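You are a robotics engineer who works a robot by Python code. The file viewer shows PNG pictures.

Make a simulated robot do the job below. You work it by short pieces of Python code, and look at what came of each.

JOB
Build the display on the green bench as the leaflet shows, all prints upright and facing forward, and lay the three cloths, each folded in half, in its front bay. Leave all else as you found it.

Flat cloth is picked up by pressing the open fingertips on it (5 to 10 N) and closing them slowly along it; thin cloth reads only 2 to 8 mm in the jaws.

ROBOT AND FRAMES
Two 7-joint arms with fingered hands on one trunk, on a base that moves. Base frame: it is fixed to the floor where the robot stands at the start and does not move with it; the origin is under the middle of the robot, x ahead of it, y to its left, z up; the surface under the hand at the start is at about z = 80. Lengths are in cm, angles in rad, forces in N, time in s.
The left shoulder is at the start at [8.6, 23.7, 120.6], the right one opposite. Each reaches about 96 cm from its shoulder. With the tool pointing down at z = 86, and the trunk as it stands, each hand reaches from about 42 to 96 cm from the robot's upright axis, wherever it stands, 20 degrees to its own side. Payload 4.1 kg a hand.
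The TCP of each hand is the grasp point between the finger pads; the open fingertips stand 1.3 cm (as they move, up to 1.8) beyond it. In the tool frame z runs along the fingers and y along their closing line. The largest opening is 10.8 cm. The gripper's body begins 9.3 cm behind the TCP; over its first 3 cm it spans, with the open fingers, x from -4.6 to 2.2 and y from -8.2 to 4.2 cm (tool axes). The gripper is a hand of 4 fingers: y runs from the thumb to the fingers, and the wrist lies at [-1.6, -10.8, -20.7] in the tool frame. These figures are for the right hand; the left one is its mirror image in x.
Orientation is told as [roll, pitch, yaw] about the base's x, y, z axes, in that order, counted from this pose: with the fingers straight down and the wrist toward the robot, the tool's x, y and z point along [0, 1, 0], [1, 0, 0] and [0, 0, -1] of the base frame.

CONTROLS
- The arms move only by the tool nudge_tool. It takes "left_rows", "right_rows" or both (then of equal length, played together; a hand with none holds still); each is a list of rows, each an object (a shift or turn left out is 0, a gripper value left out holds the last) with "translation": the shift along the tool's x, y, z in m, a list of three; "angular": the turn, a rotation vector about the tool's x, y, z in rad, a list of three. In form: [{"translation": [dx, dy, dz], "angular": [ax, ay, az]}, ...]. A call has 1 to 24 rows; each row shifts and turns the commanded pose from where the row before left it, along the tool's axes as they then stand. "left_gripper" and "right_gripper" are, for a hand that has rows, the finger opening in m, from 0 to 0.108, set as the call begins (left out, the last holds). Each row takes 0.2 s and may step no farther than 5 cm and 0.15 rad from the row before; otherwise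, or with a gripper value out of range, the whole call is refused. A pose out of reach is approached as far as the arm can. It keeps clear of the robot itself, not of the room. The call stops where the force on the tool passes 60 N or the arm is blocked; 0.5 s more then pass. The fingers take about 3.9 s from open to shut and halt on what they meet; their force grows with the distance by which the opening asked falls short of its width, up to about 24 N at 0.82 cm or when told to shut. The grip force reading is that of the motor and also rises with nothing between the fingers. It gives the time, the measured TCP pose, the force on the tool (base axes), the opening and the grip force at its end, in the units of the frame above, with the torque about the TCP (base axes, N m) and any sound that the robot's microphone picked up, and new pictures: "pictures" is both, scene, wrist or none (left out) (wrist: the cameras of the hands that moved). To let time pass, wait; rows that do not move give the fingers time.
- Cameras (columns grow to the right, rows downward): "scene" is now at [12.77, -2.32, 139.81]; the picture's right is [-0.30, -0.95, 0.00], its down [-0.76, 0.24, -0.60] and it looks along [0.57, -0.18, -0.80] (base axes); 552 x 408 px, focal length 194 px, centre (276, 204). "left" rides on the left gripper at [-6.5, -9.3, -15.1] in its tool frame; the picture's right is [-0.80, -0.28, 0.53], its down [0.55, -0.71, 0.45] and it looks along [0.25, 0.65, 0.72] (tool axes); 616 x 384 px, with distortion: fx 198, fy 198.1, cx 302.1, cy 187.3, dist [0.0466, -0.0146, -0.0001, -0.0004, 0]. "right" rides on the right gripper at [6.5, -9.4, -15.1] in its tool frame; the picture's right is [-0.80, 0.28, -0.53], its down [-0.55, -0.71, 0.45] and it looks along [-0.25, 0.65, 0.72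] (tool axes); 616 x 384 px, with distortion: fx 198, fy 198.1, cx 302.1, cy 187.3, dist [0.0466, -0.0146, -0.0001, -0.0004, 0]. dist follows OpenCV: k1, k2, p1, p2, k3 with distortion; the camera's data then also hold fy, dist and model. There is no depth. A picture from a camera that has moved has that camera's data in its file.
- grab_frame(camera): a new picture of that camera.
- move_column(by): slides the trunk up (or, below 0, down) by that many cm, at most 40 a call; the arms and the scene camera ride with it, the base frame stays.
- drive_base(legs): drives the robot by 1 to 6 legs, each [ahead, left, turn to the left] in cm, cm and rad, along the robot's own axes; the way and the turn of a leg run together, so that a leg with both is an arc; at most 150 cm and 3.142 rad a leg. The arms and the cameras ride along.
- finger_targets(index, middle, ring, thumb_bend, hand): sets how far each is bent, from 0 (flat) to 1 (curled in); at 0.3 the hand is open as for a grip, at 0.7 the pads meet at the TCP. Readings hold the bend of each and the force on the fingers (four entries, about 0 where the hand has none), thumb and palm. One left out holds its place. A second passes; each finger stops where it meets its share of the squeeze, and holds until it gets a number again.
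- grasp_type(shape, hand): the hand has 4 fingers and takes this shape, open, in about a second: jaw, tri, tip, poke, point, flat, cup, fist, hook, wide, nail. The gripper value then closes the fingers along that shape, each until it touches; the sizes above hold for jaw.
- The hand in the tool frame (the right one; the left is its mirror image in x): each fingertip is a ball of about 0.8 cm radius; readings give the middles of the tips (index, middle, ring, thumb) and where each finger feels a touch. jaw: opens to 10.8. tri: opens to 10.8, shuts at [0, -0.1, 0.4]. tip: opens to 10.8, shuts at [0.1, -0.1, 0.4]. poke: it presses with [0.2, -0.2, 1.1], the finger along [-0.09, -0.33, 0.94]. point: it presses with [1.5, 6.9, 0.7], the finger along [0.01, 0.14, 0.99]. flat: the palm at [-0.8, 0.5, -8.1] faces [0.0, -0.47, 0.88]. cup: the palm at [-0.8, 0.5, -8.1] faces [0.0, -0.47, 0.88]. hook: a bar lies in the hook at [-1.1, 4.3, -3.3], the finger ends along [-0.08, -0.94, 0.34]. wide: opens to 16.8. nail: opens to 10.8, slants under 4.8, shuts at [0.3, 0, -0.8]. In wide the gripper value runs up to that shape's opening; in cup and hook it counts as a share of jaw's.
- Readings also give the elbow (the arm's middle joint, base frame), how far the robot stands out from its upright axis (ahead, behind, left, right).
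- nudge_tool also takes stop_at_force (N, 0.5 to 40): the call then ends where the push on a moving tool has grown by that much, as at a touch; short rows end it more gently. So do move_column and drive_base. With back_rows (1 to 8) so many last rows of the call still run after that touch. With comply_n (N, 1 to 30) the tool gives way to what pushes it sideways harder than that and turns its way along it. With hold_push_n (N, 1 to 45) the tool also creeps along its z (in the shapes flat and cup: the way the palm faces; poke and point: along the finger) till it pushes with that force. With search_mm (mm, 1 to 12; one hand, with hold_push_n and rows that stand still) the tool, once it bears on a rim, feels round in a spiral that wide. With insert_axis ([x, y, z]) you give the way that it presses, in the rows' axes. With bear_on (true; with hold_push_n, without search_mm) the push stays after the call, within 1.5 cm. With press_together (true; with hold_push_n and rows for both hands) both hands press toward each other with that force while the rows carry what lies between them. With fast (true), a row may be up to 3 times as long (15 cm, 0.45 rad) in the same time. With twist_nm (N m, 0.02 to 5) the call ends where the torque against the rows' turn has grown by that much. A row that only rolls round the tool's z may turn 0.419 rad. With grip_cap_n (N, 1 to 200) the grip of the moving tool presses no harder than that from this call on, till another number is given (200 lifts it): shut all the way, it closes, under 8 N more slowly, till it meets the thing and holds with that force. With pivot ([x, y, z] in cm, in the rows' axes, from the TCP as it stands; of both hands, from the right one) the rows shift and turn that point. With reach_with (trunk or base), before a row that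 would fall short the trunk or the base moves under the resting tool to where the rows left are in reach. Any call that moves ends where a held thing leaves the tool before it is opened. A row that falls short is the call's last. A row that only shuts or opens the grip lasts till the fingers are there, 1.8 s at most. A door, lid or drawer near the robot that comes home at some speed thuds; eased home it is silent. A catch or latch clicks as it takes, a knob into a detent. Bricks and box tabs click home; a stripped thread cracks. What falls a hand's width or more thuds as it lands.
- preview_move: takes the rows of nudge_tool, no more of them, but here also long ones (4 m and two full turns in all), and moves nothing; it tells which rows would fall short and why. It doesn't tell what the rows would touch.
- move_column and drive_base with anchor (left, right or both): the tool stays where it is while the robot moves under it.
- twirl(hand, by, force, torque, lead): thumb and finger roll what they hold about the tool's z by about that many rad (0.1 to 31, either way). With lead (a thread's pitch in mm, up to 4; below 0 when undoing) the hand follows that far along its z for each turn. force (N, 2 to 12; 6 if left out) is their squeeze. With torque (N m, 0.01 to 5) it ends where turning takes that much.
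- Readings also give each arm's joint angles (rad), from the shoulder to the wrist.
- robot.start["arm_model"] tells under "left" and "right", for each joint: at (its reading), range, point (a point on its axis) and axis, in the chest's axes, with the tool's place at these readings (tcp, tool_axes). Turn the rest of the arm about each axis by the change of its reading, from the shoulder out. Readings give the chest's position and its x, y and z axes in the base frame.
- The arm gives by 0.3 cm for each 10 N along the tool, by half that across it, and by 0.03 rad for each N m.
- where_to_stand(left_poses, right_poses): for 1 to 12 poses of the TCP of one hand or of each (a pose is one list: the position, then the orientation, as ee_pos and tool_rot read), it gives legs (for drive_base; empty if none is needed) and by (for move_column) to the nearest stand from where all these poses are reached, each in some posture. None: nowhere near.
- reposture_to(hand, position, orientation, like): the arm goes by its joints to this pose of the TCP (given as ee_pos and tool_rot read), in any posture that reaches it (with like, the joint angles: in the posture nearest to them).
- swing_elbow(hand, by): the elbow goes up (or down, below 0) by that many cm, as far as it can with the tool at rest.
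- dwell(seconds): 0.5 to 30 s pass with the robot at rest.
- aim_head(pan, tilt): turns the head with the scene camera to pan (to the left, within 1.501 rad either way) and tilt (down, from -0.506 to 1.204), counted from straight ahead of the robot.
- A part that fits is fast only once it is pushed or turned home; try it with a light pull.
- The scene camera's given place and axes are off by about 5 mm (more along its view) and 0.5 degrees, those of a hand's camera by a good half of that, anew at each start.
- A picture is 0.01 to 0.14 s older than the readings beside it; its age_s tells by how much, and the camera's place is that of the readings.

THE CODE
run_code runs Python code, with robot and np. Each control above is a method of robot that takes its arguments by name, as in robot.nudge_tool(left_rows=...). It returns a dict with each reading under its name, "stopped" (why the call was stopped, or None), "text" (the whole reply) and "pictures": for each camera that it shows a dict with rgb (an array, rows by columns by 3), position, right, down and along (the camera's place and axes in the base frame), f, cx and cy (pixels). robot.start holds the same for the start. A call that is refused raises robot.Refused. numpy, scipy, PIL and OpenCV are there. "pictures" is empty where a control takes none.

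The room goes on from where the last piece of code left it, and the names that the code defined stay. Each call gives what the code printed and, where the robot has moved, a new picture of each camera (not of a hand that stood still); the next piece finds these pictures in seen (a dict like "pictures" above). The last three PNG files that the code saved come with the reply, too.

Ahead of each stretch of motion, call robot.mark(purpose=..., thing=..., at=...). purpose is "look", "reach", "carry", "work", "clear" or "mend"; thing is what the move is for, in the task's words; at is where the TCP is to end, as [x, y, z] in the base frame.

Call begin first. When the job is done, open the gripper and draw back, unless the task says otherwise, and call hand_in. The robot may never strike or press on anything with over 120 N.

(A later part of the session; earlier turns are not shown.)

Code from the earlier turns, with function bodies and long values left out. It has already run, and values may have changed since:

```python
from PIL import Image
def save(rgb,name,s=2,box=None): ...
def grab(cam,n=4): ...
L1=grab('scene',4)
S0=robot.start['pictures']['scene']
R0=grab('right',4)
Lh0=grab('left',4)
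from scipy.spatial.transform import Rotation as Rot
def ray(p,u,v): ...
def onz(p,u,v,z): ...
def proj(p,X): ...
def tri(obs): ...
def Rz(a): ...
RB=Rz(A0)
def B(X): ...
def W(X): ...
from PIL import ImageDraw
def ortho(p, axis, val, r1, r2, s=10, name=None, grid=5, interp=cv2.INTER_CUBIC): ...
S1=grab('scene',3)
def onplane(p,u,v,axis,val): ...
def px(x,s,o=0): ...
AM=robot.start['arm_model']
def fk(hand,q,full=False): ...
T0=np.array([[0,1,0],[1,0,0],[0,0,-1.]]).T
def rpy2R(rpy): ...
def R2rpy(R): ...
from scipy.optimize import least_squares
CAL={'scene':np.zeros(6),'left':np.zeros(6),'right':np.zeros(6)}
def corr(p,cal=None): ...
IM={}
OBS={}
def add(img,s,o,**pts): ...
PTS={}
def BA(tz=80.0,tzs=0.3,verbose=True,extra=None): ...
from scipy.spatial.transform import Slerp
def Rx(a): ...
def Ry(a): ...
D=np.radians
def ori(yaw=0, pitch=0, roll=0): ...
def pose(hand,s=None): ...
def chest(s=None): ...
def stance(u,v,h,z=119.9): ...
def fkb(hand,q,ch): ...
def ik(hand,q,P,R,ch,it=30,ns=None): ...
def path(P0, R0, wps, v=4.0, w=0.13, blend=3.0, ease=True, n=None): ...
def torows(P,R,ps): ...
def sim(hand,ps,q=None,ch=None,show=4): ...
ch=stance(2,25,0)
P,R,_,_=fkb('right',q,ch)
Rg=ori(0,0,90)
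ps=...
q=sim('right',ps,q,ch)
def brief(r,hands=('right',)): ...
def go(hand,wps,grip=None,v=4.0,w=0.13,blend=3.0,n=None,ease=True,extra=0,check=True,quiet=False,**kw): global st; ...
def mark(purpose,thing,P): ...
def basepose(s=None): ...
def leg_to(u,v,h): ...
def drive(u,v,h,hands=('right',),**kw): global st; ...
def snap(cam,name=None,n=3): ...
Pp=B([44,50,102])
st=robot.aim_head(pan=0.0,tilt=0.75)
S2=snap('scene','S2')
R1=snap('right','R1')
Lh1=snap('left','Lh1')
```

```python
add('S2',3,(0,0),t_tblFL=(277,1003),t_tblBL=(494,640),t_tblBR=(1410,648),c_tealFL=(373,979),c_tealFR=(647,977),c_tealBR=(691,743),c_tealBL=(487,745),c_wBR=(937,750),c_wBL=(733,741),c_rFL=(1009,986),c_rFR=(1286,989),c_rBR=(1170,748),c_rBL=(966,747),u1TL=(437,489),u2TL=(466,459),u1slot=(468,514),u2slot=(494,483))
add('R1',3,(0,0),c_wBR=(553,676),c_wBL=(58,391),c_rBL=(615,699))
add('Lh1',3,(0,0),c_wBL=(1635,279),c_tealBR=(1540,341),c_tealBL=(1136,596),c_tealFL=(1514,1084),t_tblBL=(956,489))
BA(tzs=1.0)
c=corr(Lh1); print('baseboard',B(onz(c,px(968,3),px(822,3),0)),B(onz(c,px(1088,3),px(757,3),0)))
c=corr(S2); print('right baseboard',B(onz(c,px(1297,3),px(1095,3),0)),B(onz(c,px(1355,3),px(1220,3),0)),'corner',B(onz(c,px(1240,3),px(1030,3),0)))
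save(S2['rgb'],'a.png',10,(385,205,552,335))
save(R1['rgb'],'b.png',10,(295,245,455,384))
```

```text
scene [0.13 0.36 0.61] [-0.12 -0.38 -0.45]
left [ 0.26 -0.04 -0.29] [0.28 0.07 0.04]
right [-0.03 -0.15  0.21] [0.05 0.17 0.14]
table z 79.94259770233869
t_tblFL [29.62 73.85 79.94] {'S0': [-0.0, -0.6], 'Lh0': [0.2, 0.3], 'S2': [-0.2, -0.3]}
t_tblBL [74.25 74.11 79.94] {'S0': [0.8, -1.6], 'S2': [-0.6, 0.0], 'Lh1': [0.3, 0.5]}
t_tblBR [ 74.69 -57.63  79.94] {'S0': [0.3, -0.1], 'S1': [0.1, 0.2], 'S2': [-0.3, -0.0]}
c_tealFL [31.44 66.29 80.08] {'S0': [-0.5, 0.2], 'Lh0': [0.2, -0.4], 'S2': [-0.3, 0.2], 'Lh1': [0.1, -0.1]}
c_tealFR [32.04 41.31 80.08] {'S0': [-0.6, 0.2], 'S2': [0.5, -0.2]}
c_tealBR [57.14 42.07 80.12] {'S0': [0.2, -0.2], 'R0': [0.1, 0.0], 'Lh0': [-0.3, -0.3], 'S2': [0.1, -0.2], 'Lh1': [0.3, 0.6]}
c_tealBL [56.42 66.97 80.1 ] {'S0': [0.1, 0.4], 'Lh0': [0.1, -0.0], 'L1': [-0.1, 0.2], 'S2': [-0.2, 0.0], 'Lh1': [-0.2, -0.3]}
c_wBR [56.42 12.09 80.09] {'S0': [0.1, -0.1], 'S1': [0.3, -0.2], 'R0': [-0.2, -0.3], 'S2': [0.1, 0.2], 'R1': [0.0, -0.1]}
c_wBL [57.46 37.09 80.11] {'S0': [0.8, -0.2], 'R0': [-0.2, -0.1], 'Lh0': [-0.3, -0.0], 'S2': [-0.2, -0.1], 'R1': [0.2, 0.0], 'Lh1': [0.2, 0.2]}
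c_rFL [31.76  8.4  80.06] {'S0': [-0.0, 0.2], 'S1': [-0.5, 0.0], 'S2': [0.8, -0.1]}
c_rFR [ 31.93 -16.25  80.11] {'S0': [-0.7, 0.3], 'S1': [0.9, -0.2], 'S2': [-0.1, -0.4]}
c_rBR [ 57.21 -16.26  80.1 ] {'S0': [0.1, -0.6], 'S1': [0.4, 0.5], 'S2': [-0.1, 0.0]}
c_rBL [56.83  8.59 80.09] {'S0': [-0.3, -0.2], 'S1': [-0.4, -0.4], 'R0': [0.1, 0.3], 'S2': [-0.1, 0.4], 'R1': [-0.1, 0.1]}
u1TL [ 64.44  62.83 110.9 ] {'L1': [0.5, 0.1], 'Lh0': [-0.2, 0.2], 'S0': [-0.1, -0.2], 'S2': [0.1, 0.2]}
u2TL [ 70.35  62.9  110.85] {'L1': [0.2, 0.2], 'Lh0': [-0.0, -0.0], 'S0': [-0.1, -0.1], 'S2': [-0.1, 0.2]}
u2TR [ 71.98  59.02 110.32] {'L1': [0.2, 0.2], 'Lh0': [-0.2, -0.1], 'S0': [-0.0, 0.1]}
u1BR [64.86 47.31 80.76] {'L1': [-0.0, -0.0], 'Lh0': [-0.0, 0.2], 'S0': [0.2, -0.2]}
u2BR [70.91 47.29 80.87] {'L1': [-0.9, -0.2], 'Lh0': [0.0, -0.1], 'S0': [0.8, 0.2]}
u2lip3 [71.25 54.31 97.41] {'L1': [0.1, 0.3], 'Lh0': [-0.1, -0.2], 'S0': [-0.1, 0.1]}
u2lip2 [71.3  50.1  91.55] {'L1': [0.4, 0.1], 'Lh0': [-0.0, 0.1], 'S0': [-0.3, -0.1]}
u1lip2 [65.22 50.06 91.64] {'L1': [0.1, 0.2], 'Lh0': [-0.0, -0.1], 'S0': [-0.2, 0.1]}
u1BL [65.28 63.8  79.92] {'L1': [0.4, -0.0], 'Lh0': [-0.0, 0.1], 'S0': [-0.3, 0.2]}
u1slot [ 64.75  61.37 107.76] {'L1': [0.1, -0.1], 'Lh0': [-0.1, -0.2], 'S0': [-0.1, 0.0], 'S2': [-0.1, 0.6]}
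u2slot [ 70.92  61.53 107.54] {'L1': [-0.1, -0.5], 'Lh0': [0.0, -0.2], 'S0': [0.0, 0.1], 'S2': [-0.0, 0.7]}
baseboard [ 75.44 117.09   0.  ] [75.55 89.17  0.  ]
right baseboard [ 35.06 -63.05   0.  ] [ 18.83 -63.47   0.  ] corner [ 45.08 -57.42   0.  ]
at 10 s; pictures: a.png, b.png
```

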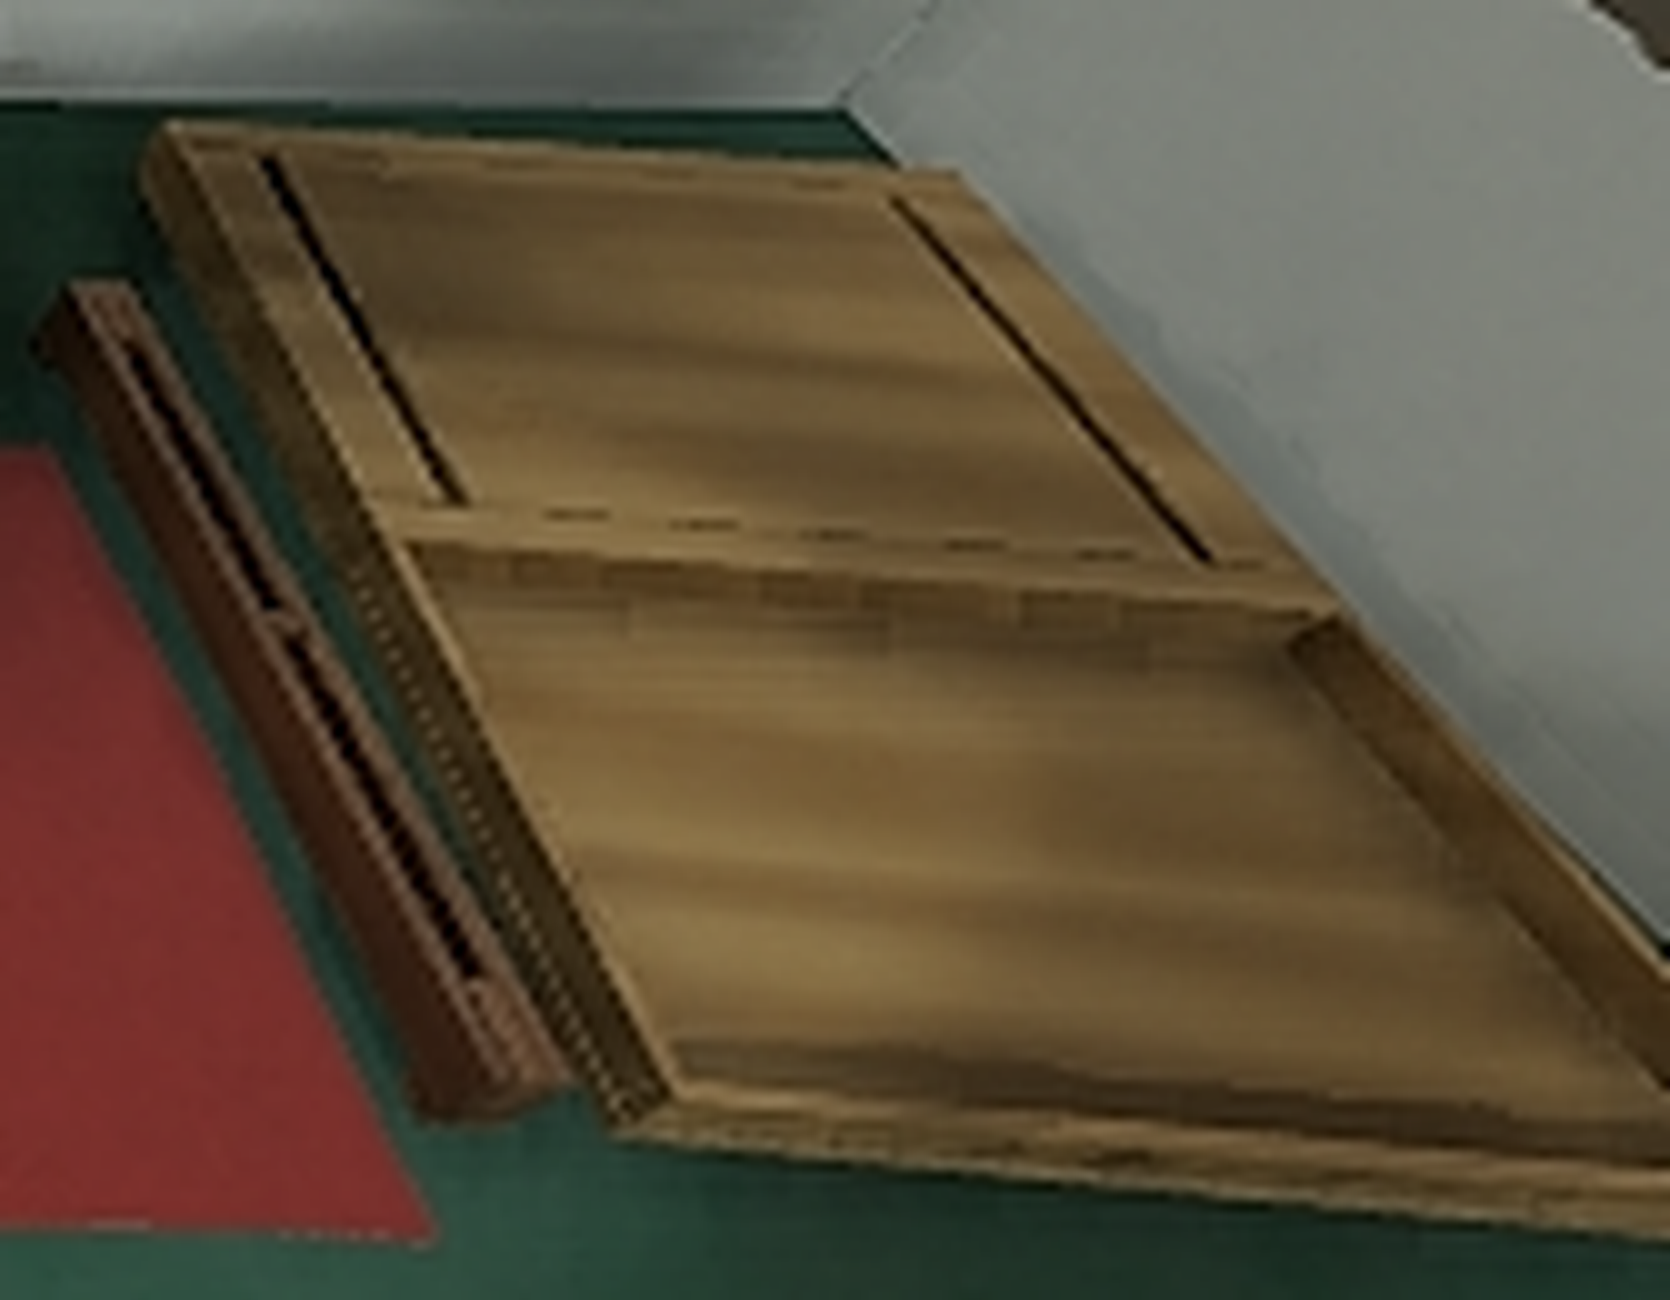

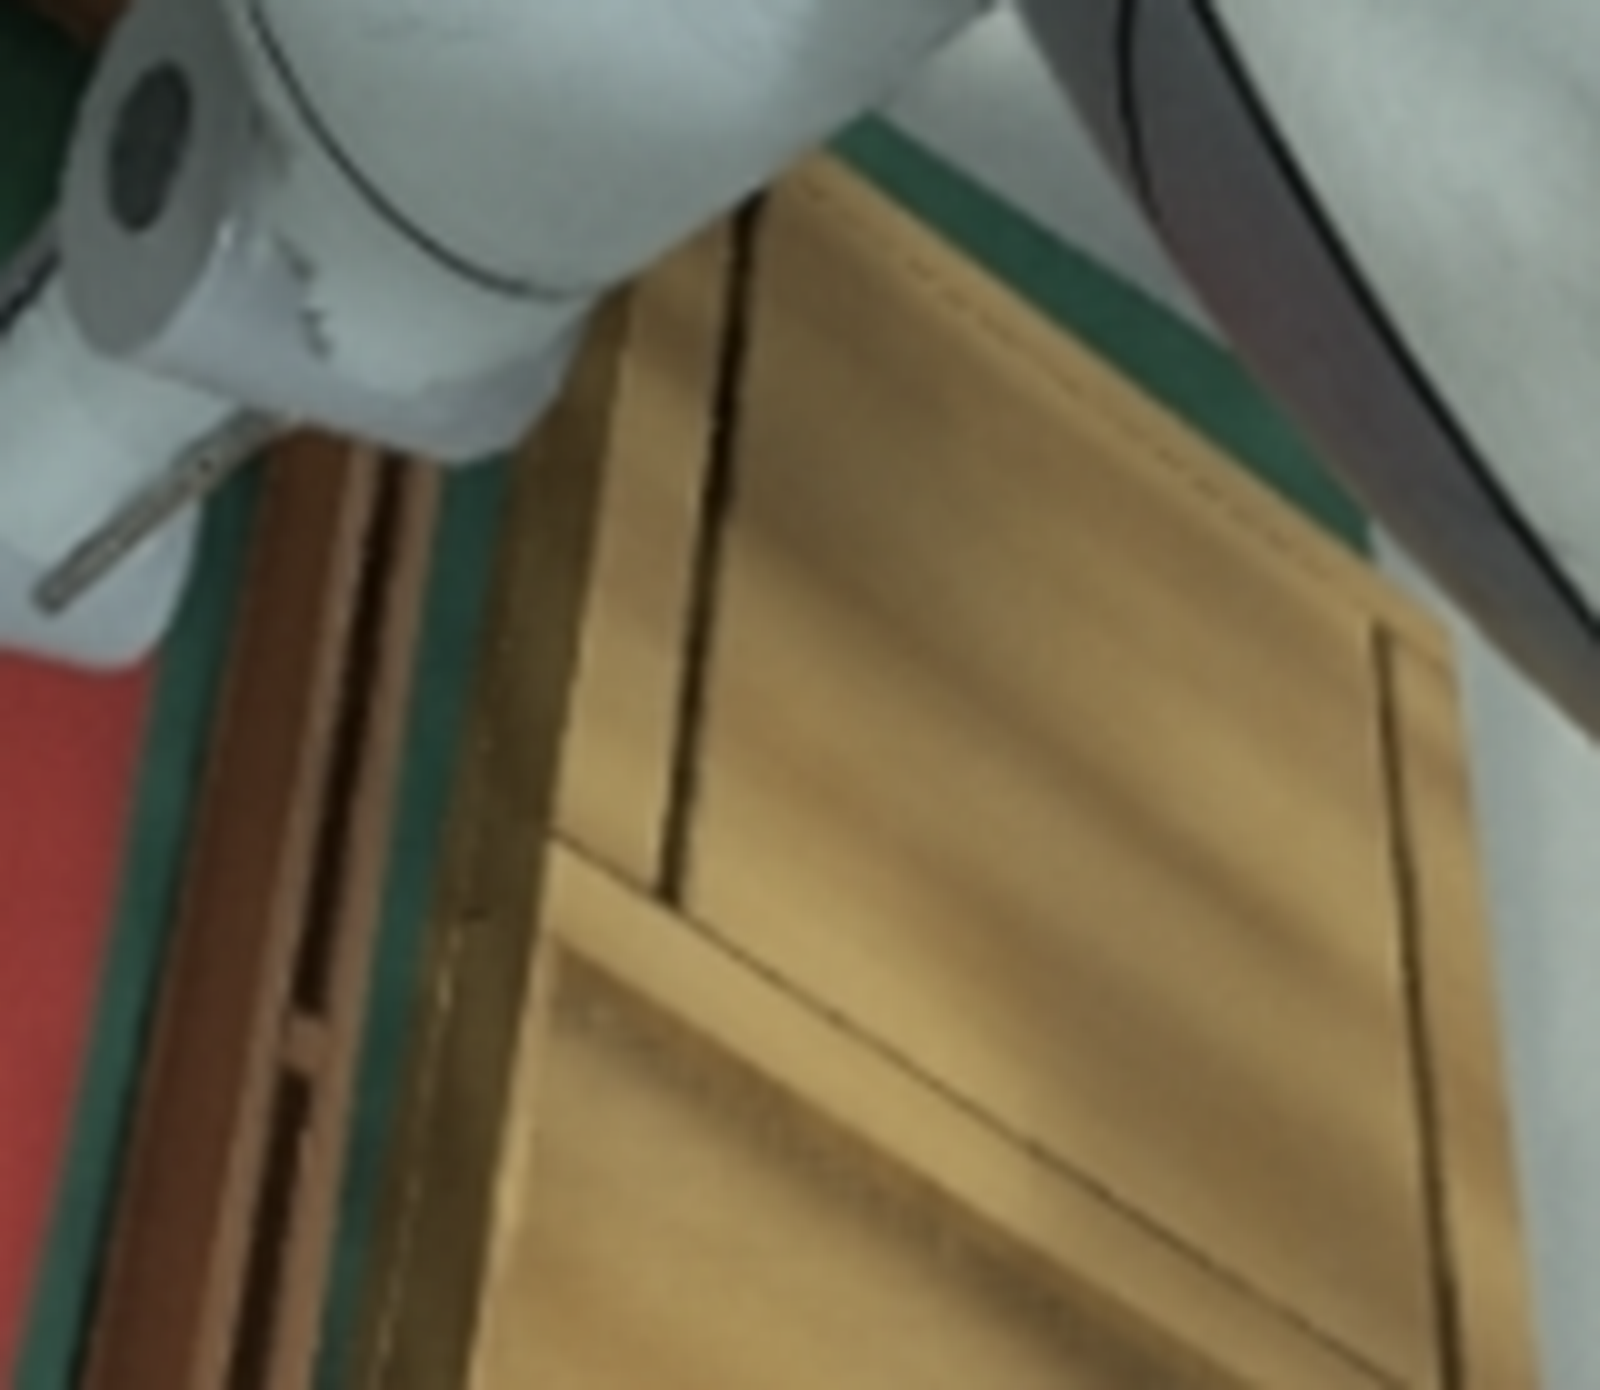

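```python
add('S2',10,(385,205),sLb=(263,156),sLf=(463,506),sRb=(893,198),sRf=(1213,564),bBL=(168,120),bBR=(960,173),bayBL=(402,541),bayBR=(1340,612),t_bFL=(615,1137))
add('R1',10,(295,245),sLf=(668,902),sRb=(1379,622),bBR=(1450,625),bayBL=(556,938))
add('R1',3,(0,0),sRf=(1322,1150))
del OBS['sRf']['R1']
add('S0',7,(325,160),sLb=(246,132),sLf=(291,363),sRb=(684,174),sRf=(787,416),bBL=(190,111),bBR=(742,160),bayBL=(242,385),bayBR=(862,450),t_bFL=(251,740))
add('R0',3,(0,0),sLb=(1075,929),bBL=(1053,872))
BA(tzs=1.0,verbose=False)
for k in 'sLb sLf sRb sRf bBL bBR bayBL bayBR t_bFL u1TL u2TL u1slot u2slot u1BL u1BR u2BR'.split(): print(k,PTS[k],{i:np.round(proj(corr(IM[i]),W(PTS[k]))-uv,1).tolist() for i,uv in OBS[k].items()})
ortho(corr(Lh1),'u',65.1,(78,113),(44,68),35,'a.png',grid=2);
ortho(corr(Lh0),'u',65.1,(78,113),(44,68),35,'b.png',grid=2);
ortho(corr(Lh0),'u',71.1,(78,113),(44,68),35,'c.png',grid=2);
```

```text
scene [0.18 0.39 0.65] [-0.11 -0.43 -0.44]
left [ 0.26 -0.05 -0.29] [0.27 0.06 0.04]
right [-0.01 -0.13  0.22] [0.01 0.13 0.23]
table z 79.94563728604903
sLb [ 68.43 -27.83  83.68] {'S2': [0.3, -0.3], 'S0': [0.2, 0.0], 'R0': [-0.3, -0.1]}
sLf [ 53.01 -27.17  82.99] {'S2': [-0.1, -0.0], 'R1': [0.1, -0.0], 'S0': [-0.0, 0.1]}
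sRb [ 67.25 -51.86  83.  ] {'S2': [-0.1, -0.4], 'R1': [-0.2, 0.2], 'S0': [0.1, -0.0]}
sRf [ 50.86 -50.04  83.56] {'S2': [0.0, -0.1], 'S0': [-0.0, 0.1]}
bBL [ 70.54 -25.11  83.13] {'S2': [-0.2, 0.2], 'S0': [-0.2, -0.1], 'R0': [0.2, 0.1]}
bBR [ 68.68 -55.7   82.76] {'S2': [-0.1, -0.1], 'R1': [0.0, 0.0], 'S0': [0.0, 0.1]}
bayBL [ 51.58 -24.42  82.99] {'S2': [0.1, 0.2], 'R1': [0.1, -0.1], 'S0': [-0.2, 0.0]}
bayBR [ 49.36 -53.11  83.22] {'S2': [0.0, -0.0], 'S0': [-0.0, 0.0]}
t_bFL [ 34.71 -22.7   79.95] {'S2': [-0.3, -0.1], 'S0': [0.3, 0.3]}
u1TL [ 64.4   62.79 110.93] {'L1': [0.4, 0.1], 'Lh0': [-0.2, 0.2], 'S0': [-0.1, -0.2], 'S2': [0.1, 0.2]}
u2TL [ 70.31  62.87 110.87] {'L1': [0.2, 0.2], 'Lh0': [-0.0, -0.1], 'S0': [-0.1, -0.1], 'S2': [-0.1, 0.2]}
u1slot [ 64.71  61.34 107.78] {'L1': [0.1, -0.1], 'Lh0': [-0.1, -0.2], 'S0': [-0.1, 0.0], 'S2': [-0.1, 0.6]}
u2slot [ 70.88  61.51 107.56] {'L1': [-0.1, -0.5], 'Lh0': [0.0, -0.2], 'S0': [0.0, 0.1], 'S2': [-0.1, 0.7]}
u1BL [65.26 63.8  79.94] {'L1': [0.4, -0.1], 'Lh0': [-0.0, 0.1], 'S0': [-0.3, 0.2]}
u1BR [64.86 47.31 80.76] {'L1': [-0.0, -0.0], 'Lh0': [-0.0, 0.1], 'S0': [0.2, -0.3]}
u2BR [70.9  47.3  80.88] {'L1': [-1.0, -0.2], 'Lh0': [0.0, -0.1], 'S0': [0.8, 0.2]}
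at 10 s; pictures: a.png, b.png, c.png
```

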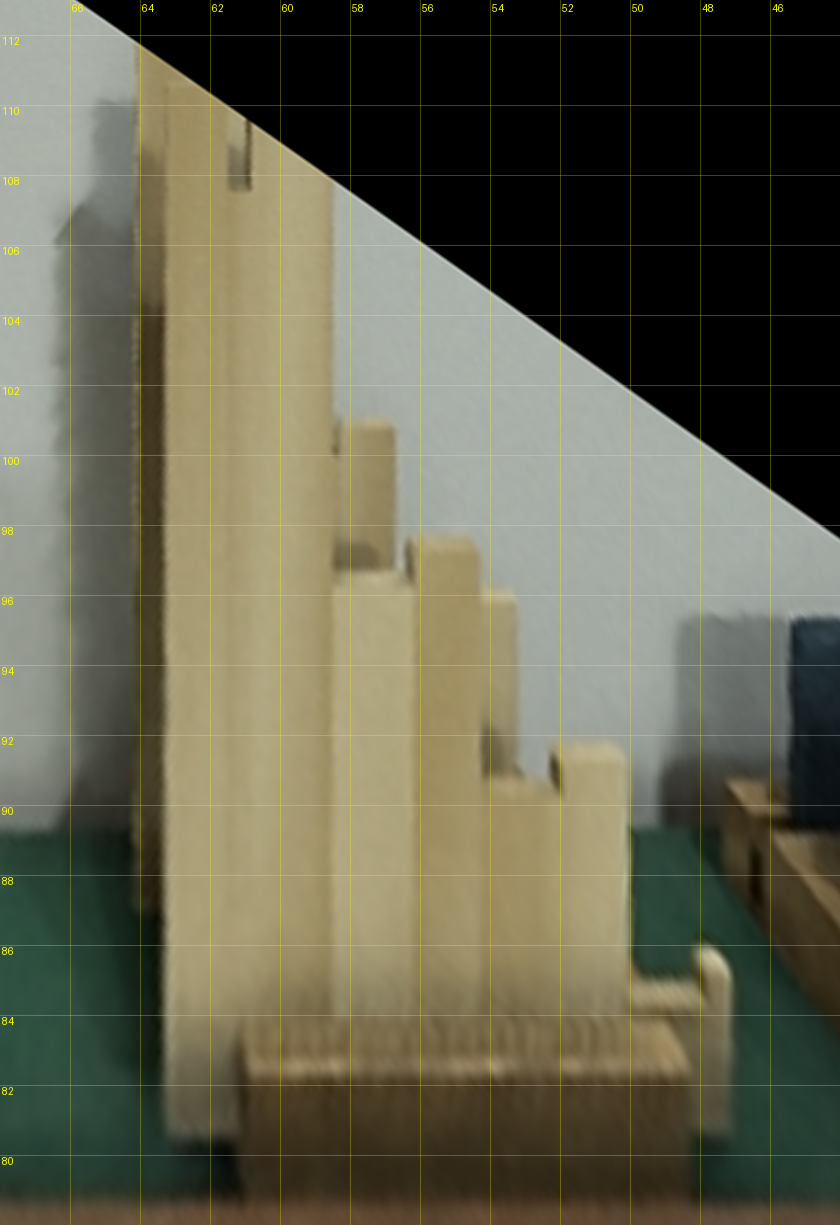

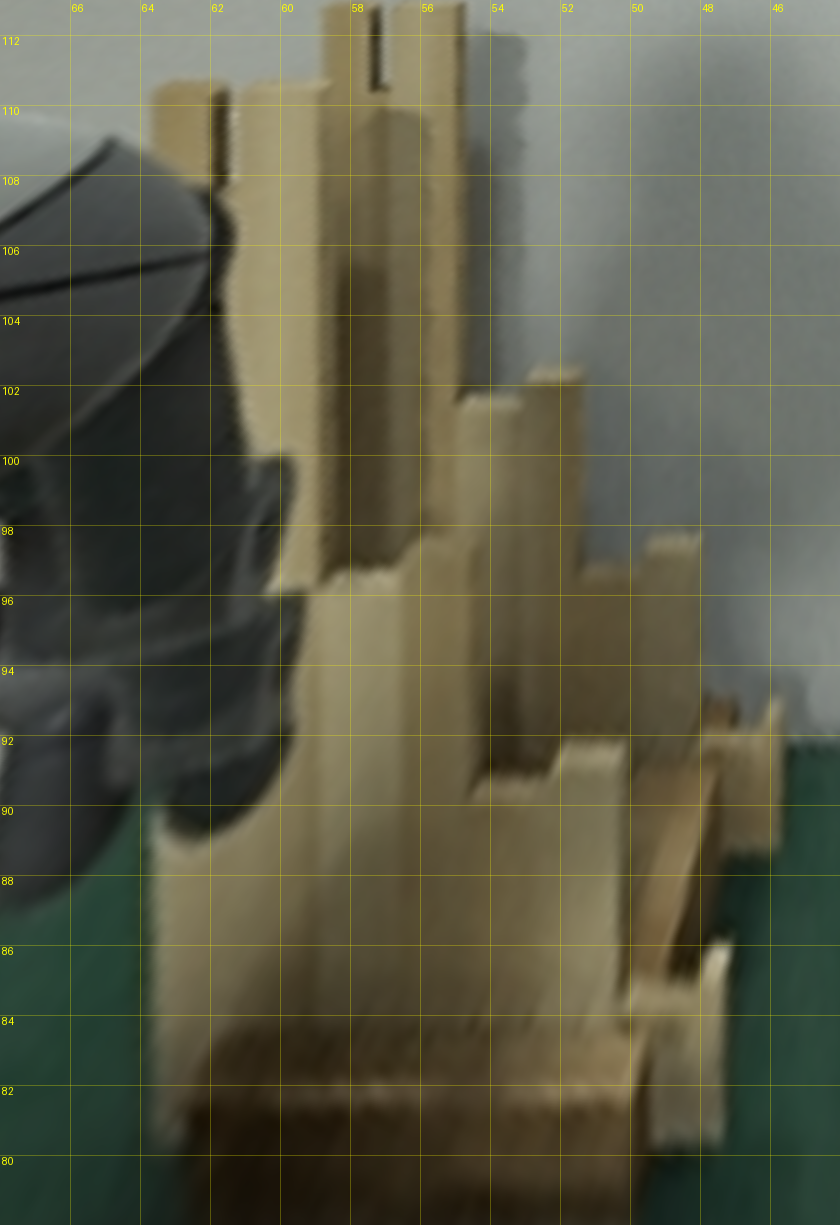

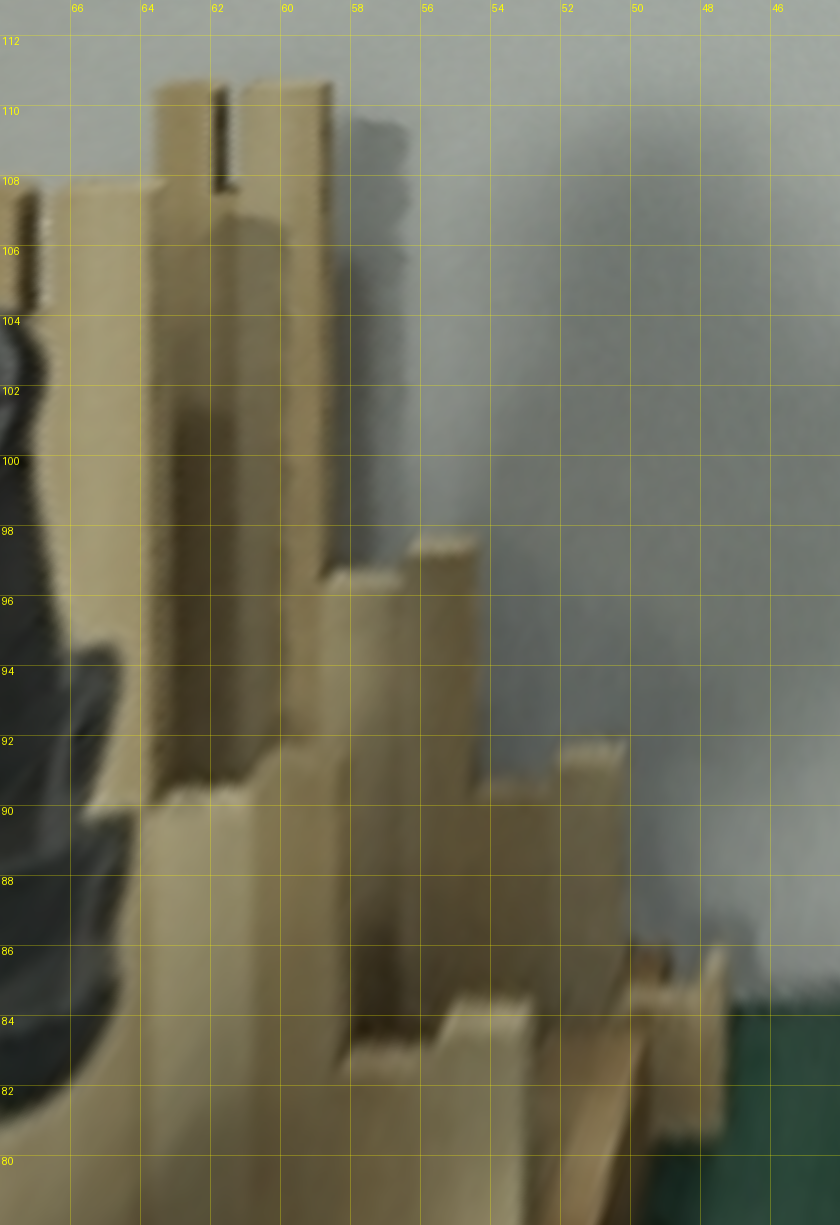

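```python
Rg=ori(0,0,45)
G1=np.array([65.25,55.5,89.5]); pre=G1-9*Rg[:,2]
wps=[((56,33,102),ori(0,0,35)),(pre,Rg)]
sim('right',path(*pose('right'),wps));
mark('reach','first stepped side',G1)
go('right',wps,grip=2.4)
print(st['right_fingertips'])
R2=snap('right','R2'); S3=snap('scene','S3'); Lh2=snap('left','Lh2')
save(R2['rgb'],'a.png',3); save(S3['rgb'],'b.png',8,(130,130,330,260)); save(Lh2['rgb'],'c.png',6,(330,0,616,160))
```

```text
3 P [ 54.3  13.3 102.9] q [ 0.97  0.96 -0.61  2.21 -2.15  1.6  -1.86] elb [ 38. -24. 112.] wr [ 44.   7. 123.] err 0.0 0.00
7 P [ 55.6  28.9 102.2] q [ 0.99  0.62 -0.68  2.1  -2.36  1.5  -1.66] elb [ 43. -14. 106.] wr [ 45.  17. 119.] err 0.0 0.00
11 P [61.5 42.6 98.4] q [ 0.99  0.33 -0.76  1.74 -2.56  1.23 -1.65] elb [ 44.  -3. 102.] wr [ 51.  28. 113.] err 0.0 0.00
14 P [65.3 49.1 95.9] q [ 1.01  0.18 -0.78  1.47 -2.61  1.03 -1.69] elb [ 44.   2. 102.] wr [ 54.  33. 109.] err 0.0 0.00
t 14.4 stopped: None | base [10.88, 22.6, -0.35]
right P [65.24 49.07 95.92] z_t [ 0.    0.7  -0.71] y_t [ 1. -0. -0.] F [-2.4  1.1  2.4] M [-0.15 -0.09 -0.35] w 2.22 gf 0.1
   q [1.052, 0.216, -0.834, 1.492, -2.59, 1.026, -1.618] elb [ 45.   1. 103.] ff [0.0, 0.0, 0.0, 0.0, 0.0, 0.1]
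  > right joints allow a turn about the tool's z of: [2.269, -2.618]
[[0.88, 1.91, 0.39], [-1.08, 1.94, 0.39], [-2.77, 2.02, -0.03], [-0.03, -1.98, 0.4]]
at 14 s; pictures: scene, right, a.png, b.png, c.png
```

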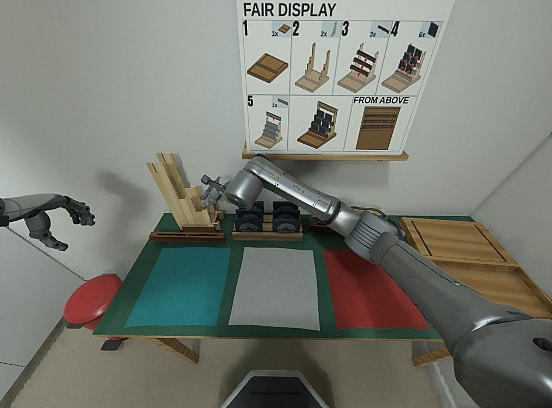

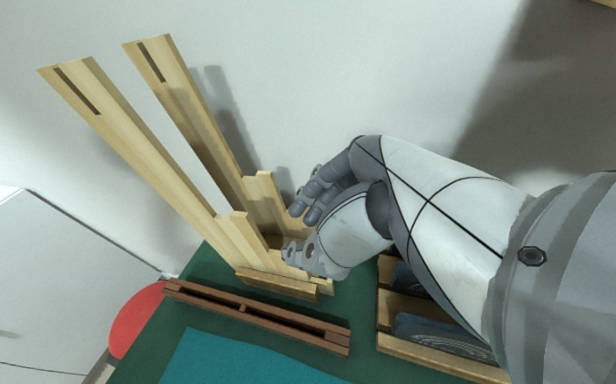

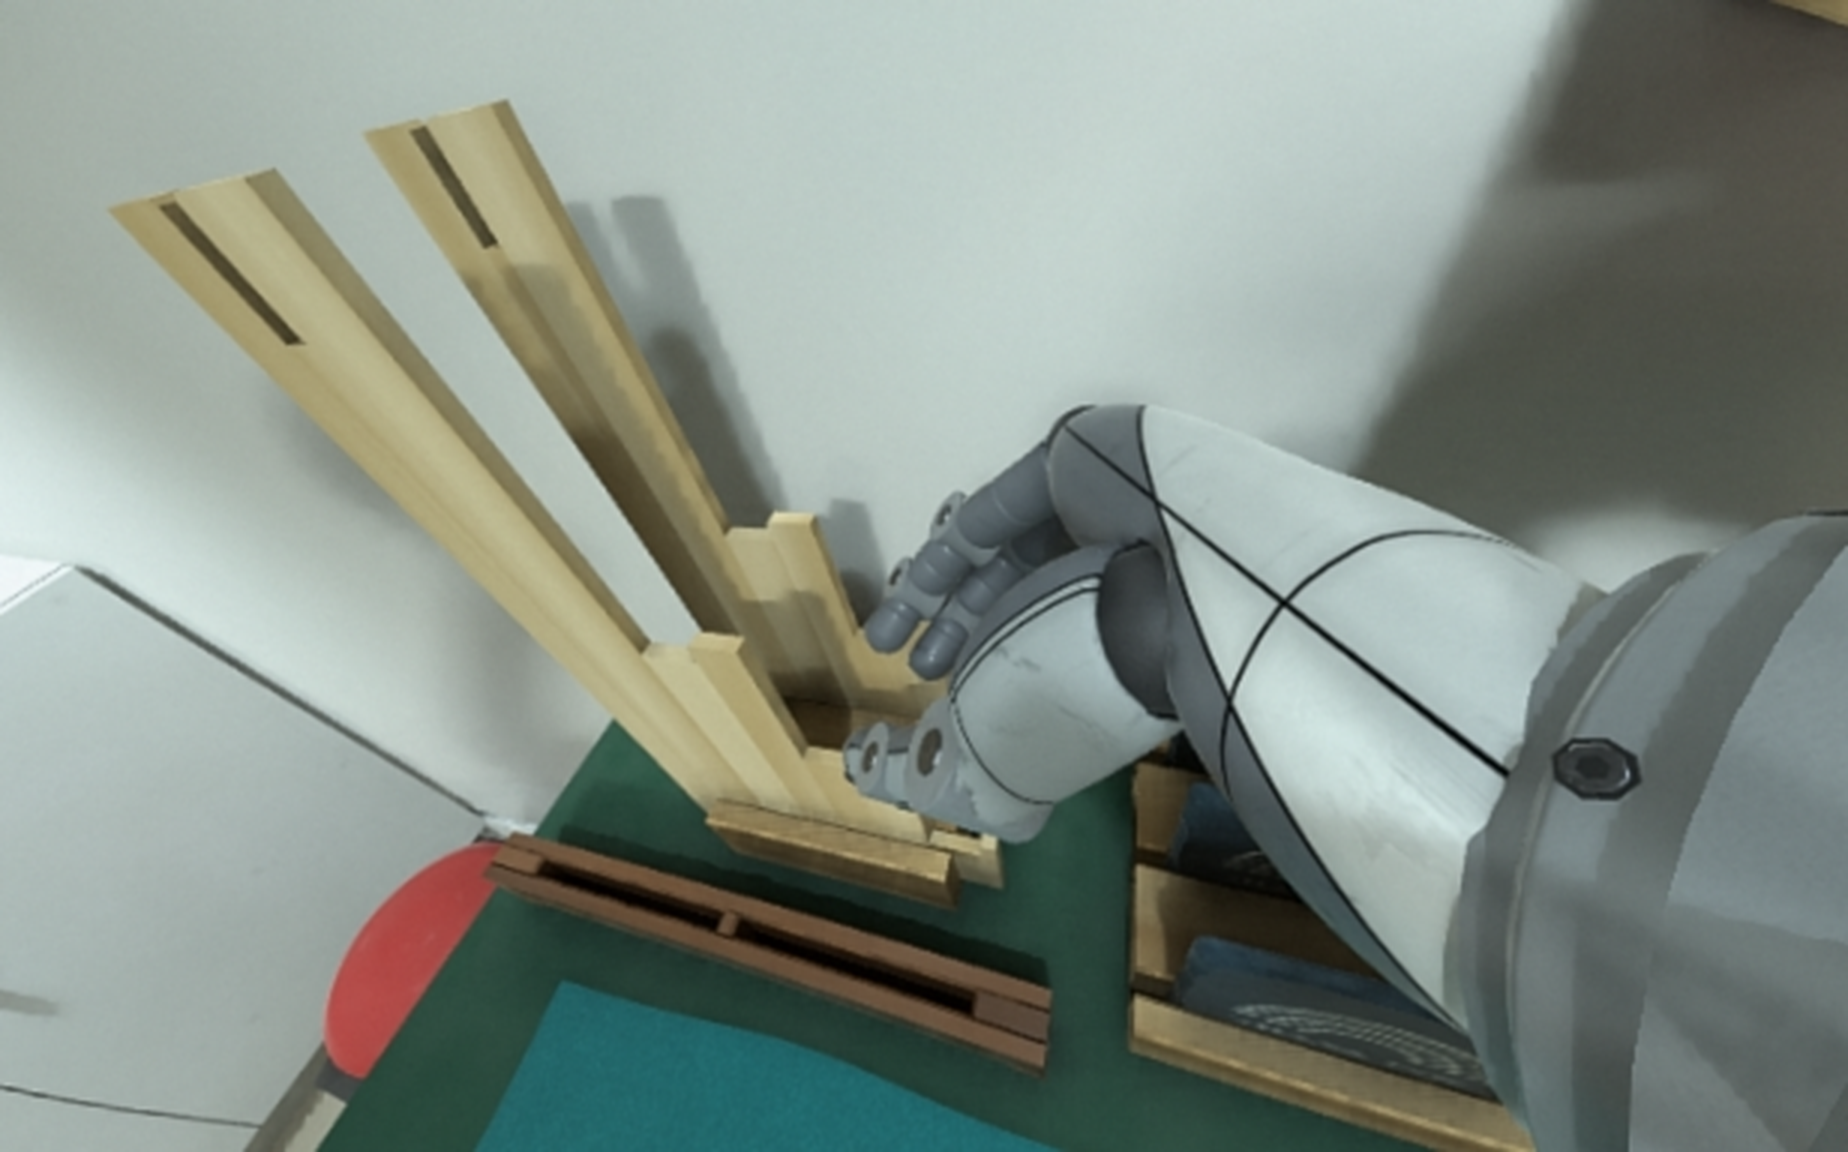

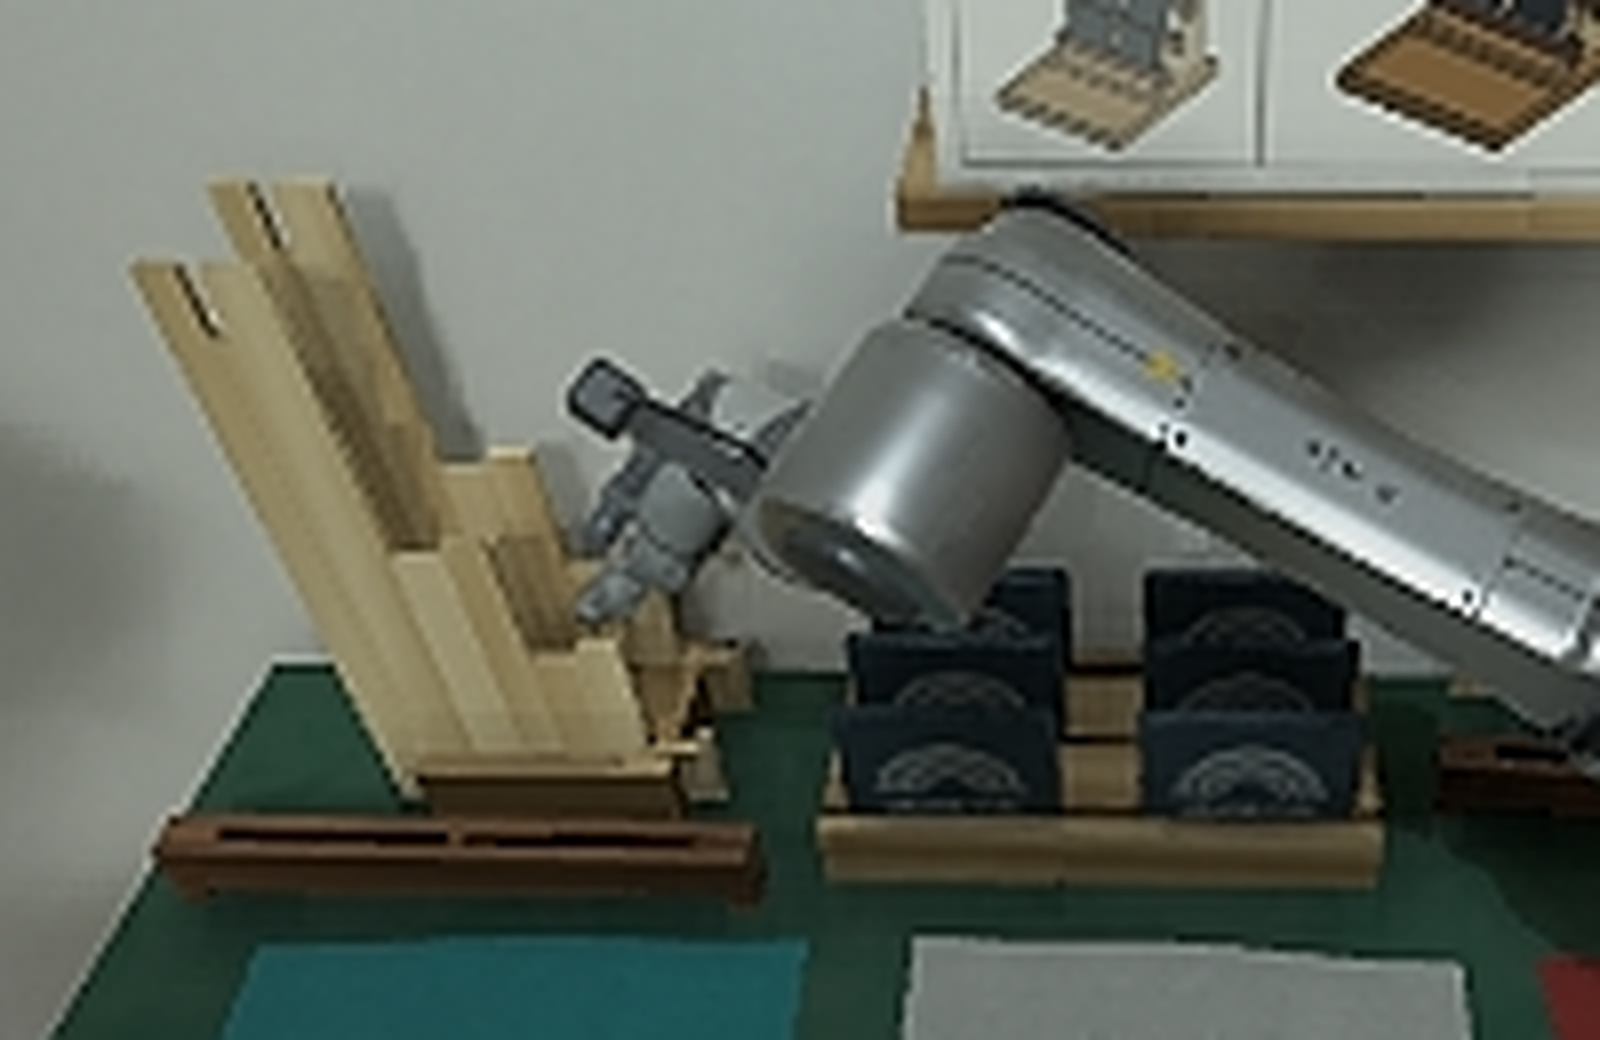

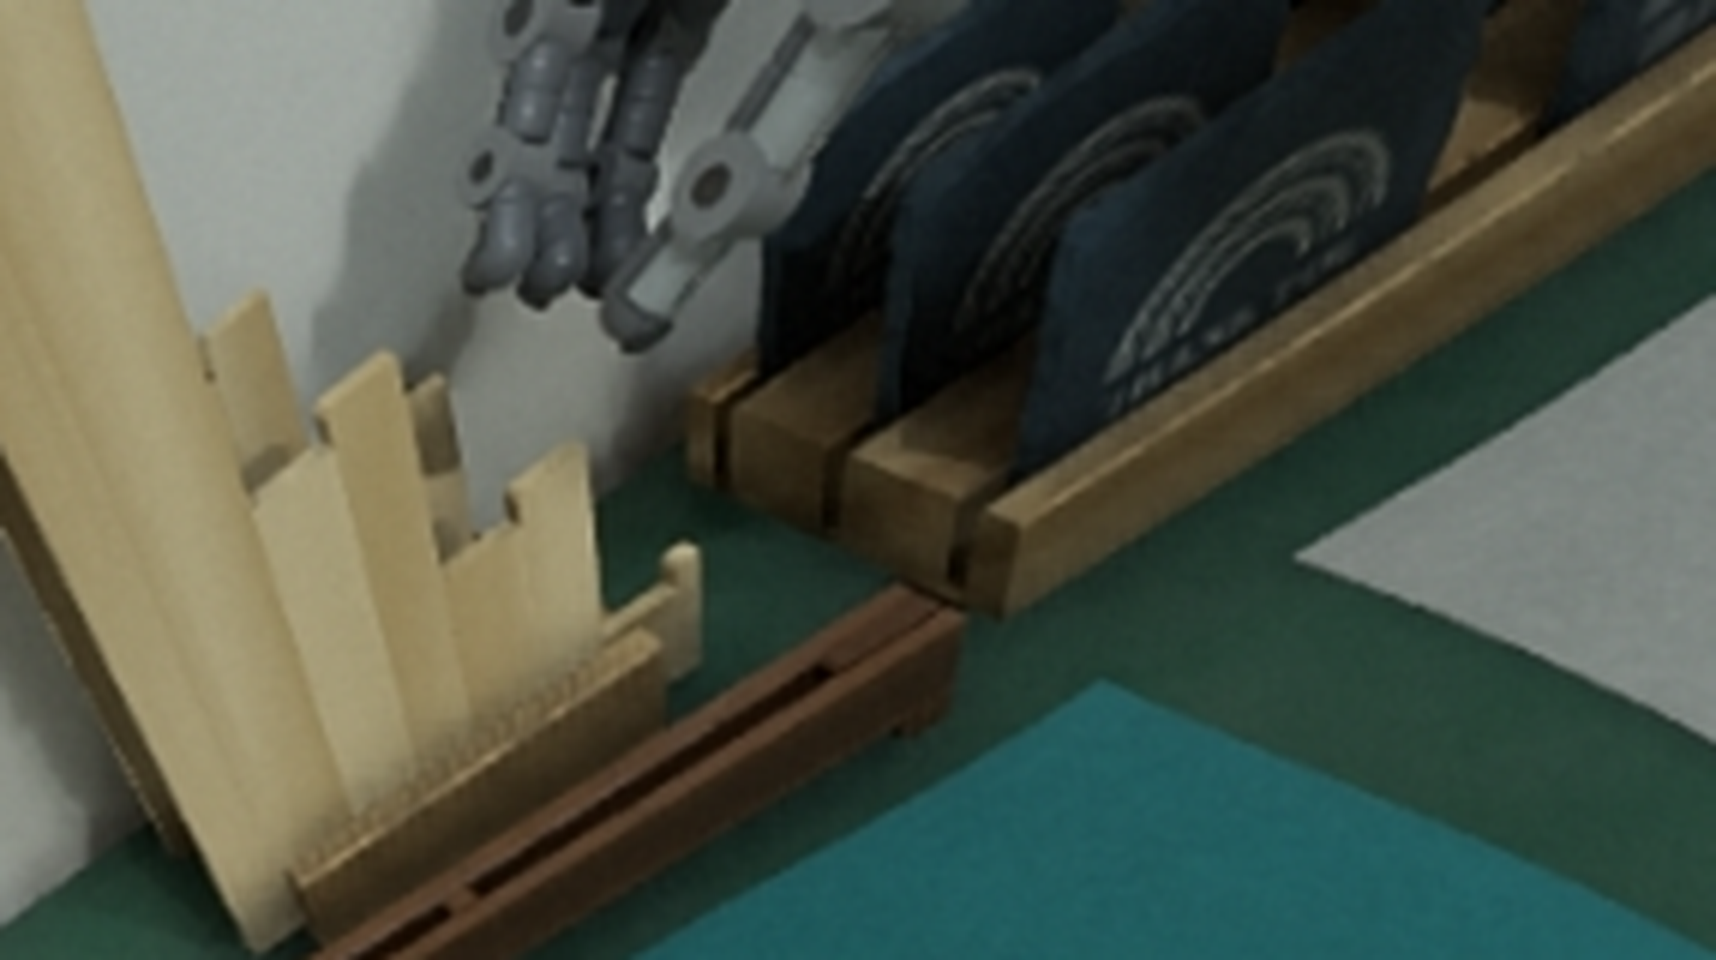

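```python
P,R=pose('right')
for n,a,b in [('PIP',(943,515),(517,15)),('DIP',(897,578),(481,168)),('thumbIP',(868,757),(708,186))]:
    X,e=tri([(corr(R2),px(a[0],3),px(a[1],3)),(corr(Lh2),px(b[0],6,330),px(b[1],6))]); print(n,(B(X)-P)@R,e)
add('R2',3,(0,0),u1TL=(107,210),u2TL=(363,134),u2TR=(508,99),u1BR=(1001,888),c_tealBL=(563,981),u2lip3=(812,514),u1slot=(294,344),u2slot=(490,247))
BA(tzs=1.0,verbose=False)
for k in 'u1TL u2TL u2TR u1slot u2slot u1BL u1BR u2BR u2lip3 c_tealBL'.split(): print(k,PTS[k],{i:np.round(proj(corr(IM[i]),W(PTS[k]))-uv,1).tolist() for i,uv in OBS[k].items()})
def overlay(p,segs,name,s=3,box=None,pts=None,cols=None,gain=1.0):
    c=corr(p); im=Image.fromarray(np.clip(p['rgb']*gain,0,255).astype(np.uint8)); o=np.zeros(2)
    if box: im=im.crop(box); o=np.array(box[:2],float)
    im=im.resize((int(im.width*s),int(im.height*s)),Image.LANCZOS); d=ImageDraw.Draw(im)
    for j,pl in enumerate(segs):
        pl=np.asarray(pl,float); X=np.vstack([np.linspace(a,b,12) for a,b in zip(pl[:-1],pl[1:])])
        if (((W(X)-c['position'])@c['along'])<1).any(): continue
        uv=(proj(c,W(X))-o+.5)*s-.5
        d.line([tuple(x) for x in uv],fill=(cols[j] if cols else (255,0,0)),width=1)
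    if pts is not None:
        for X in pts:
            x,y=(proj(c,W(X))-o+.5)*s-.5; d.ellipse([x-3,y-3,x+3,y+3],outline=(0,255,255))
    im.save(name)
# side outline: s from front (0) to back, h from bottom
PROF=np.array([(0,0),(0,5),(.7,5),(.7,4),(2.95,4),(2.95,11),(4.9,11),(4.9,10),(7.15,10),(7.15,17),(9.1,17),(9.1,16),(11.35,16),(11.35,30),(13.7,30),(13.7,27),(14.45,27),(14.45,30),(16.2,30),(16.2,0),(0,0)],float)
def side_rack(u,v0=47.2,z0=80.4): return np.array([(u,v0+s,z0+h) for s,h in PROF])
overlay(R2,[side_rack(64.9),side_rack(65.5),side_rack(70.9),side_rack(71.5)],'a.png',5,(20,20,360,320),cols=[(255,0,0),(0,0,255)]*2)
```

```text
PIP [ 2.14  3.79 -3.42] [array([-0.1, -0.3]), array([0.1, 0.1])]
DIP [ 1.86  3.03 -0.75] [array([-0.1, -0.5]), array([0.3, 0.2])]
thumbIP [ 1.04 -3.   -1.46] [array([-0.2, -0.6]), array([0.4, 0.1])]
scene [0.2  0.41 0.65] [-0.1  -0.4  -0.43]
left [ 0.36 -0.06 -0.3 ] [0.29 0.01 0.05]
right [-0.06 -0.05  0.21] [0.04 0.21 0.24]
table z 79.92583362826983
u1TL [ 64.8   63.19 110.63] {'L1': [0.5, 0.2], 'Lh0': [-0.0, 0.8], 'S0': [0.1, 0.0], 'S2': [-0.3, 0.3], 'R2': [0.1, -0.3]}
u2TL [ 70.91  63.27 110.61] {'L1': [0.6, -0.1], 'Lh0': [0.1, 0.1], 'S0': [0.3, -0.3], 'S2': [-0.3, -0.0], 'R2': [-0.2, 0.1]}
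u2TR [ 71.37  58.43 110.63] {'L1': [0.1, 0.4], 'Lh0': [-0.0, -0.8], 'S0': [-0.2, 0.0], 'R2': [-0.1, 0.2]}
u1slot [ 64.9   61.47 107.62] {'L1': [0.2, 0.0], 'Lh0': [-0.1, 0.1], 'S0': [0.1, 0.1], 'S2': [-0.2, 0.6], 'R2': [0.0, -0.1]}
u2slot [ 70.88  61.35 107.63] {'L1': [0.1, -0.6], 'Lh0': [-0.0, -0.6], 'S0': [0.1, -0.2], 'S2': [0.1, 0.5], 'R2': [-0.2, 0.3]}
u1BL [65.29 63.74 79.94] {'L1': [0.4, -0.0], 'Lh0': [-0.0, 0.1], 'S0': [-0.3, 0.2]}
u1BR [64.76 47.2  80.89] {'L1': [-0.1, 0.0], 'Lh0': [0.1, 0.2], 'S0': [0.0, -0.3], 'R2': [0.0, -0.1]}
u2BR [70.91 47.24 80.88] {'L1': [-0.9, -0.2], 'Lh0': [0.0, -0.1], 'S0': [0.8, 0.1]}
u2lip3 [71.36 54.37 97.39] {'L1': [0.0, 0.1], 'Lh0': [-0.5, -0.2], 'S0': [-0.2, -0.1], 'R2': [0.3, 0.2]}
c_tealBL [56.44 66.92 80.09] {'S0': [0.2, 0.4], 'Lh0': [0.1, -0.0], 'L1': [-0.1, 0.3], 'S2': [-0.2, -0.0], 'Lh1': [-0.3, -0.3], 'R2': [0.0, 0.0]}
at 14 s; pictures: a.png
```

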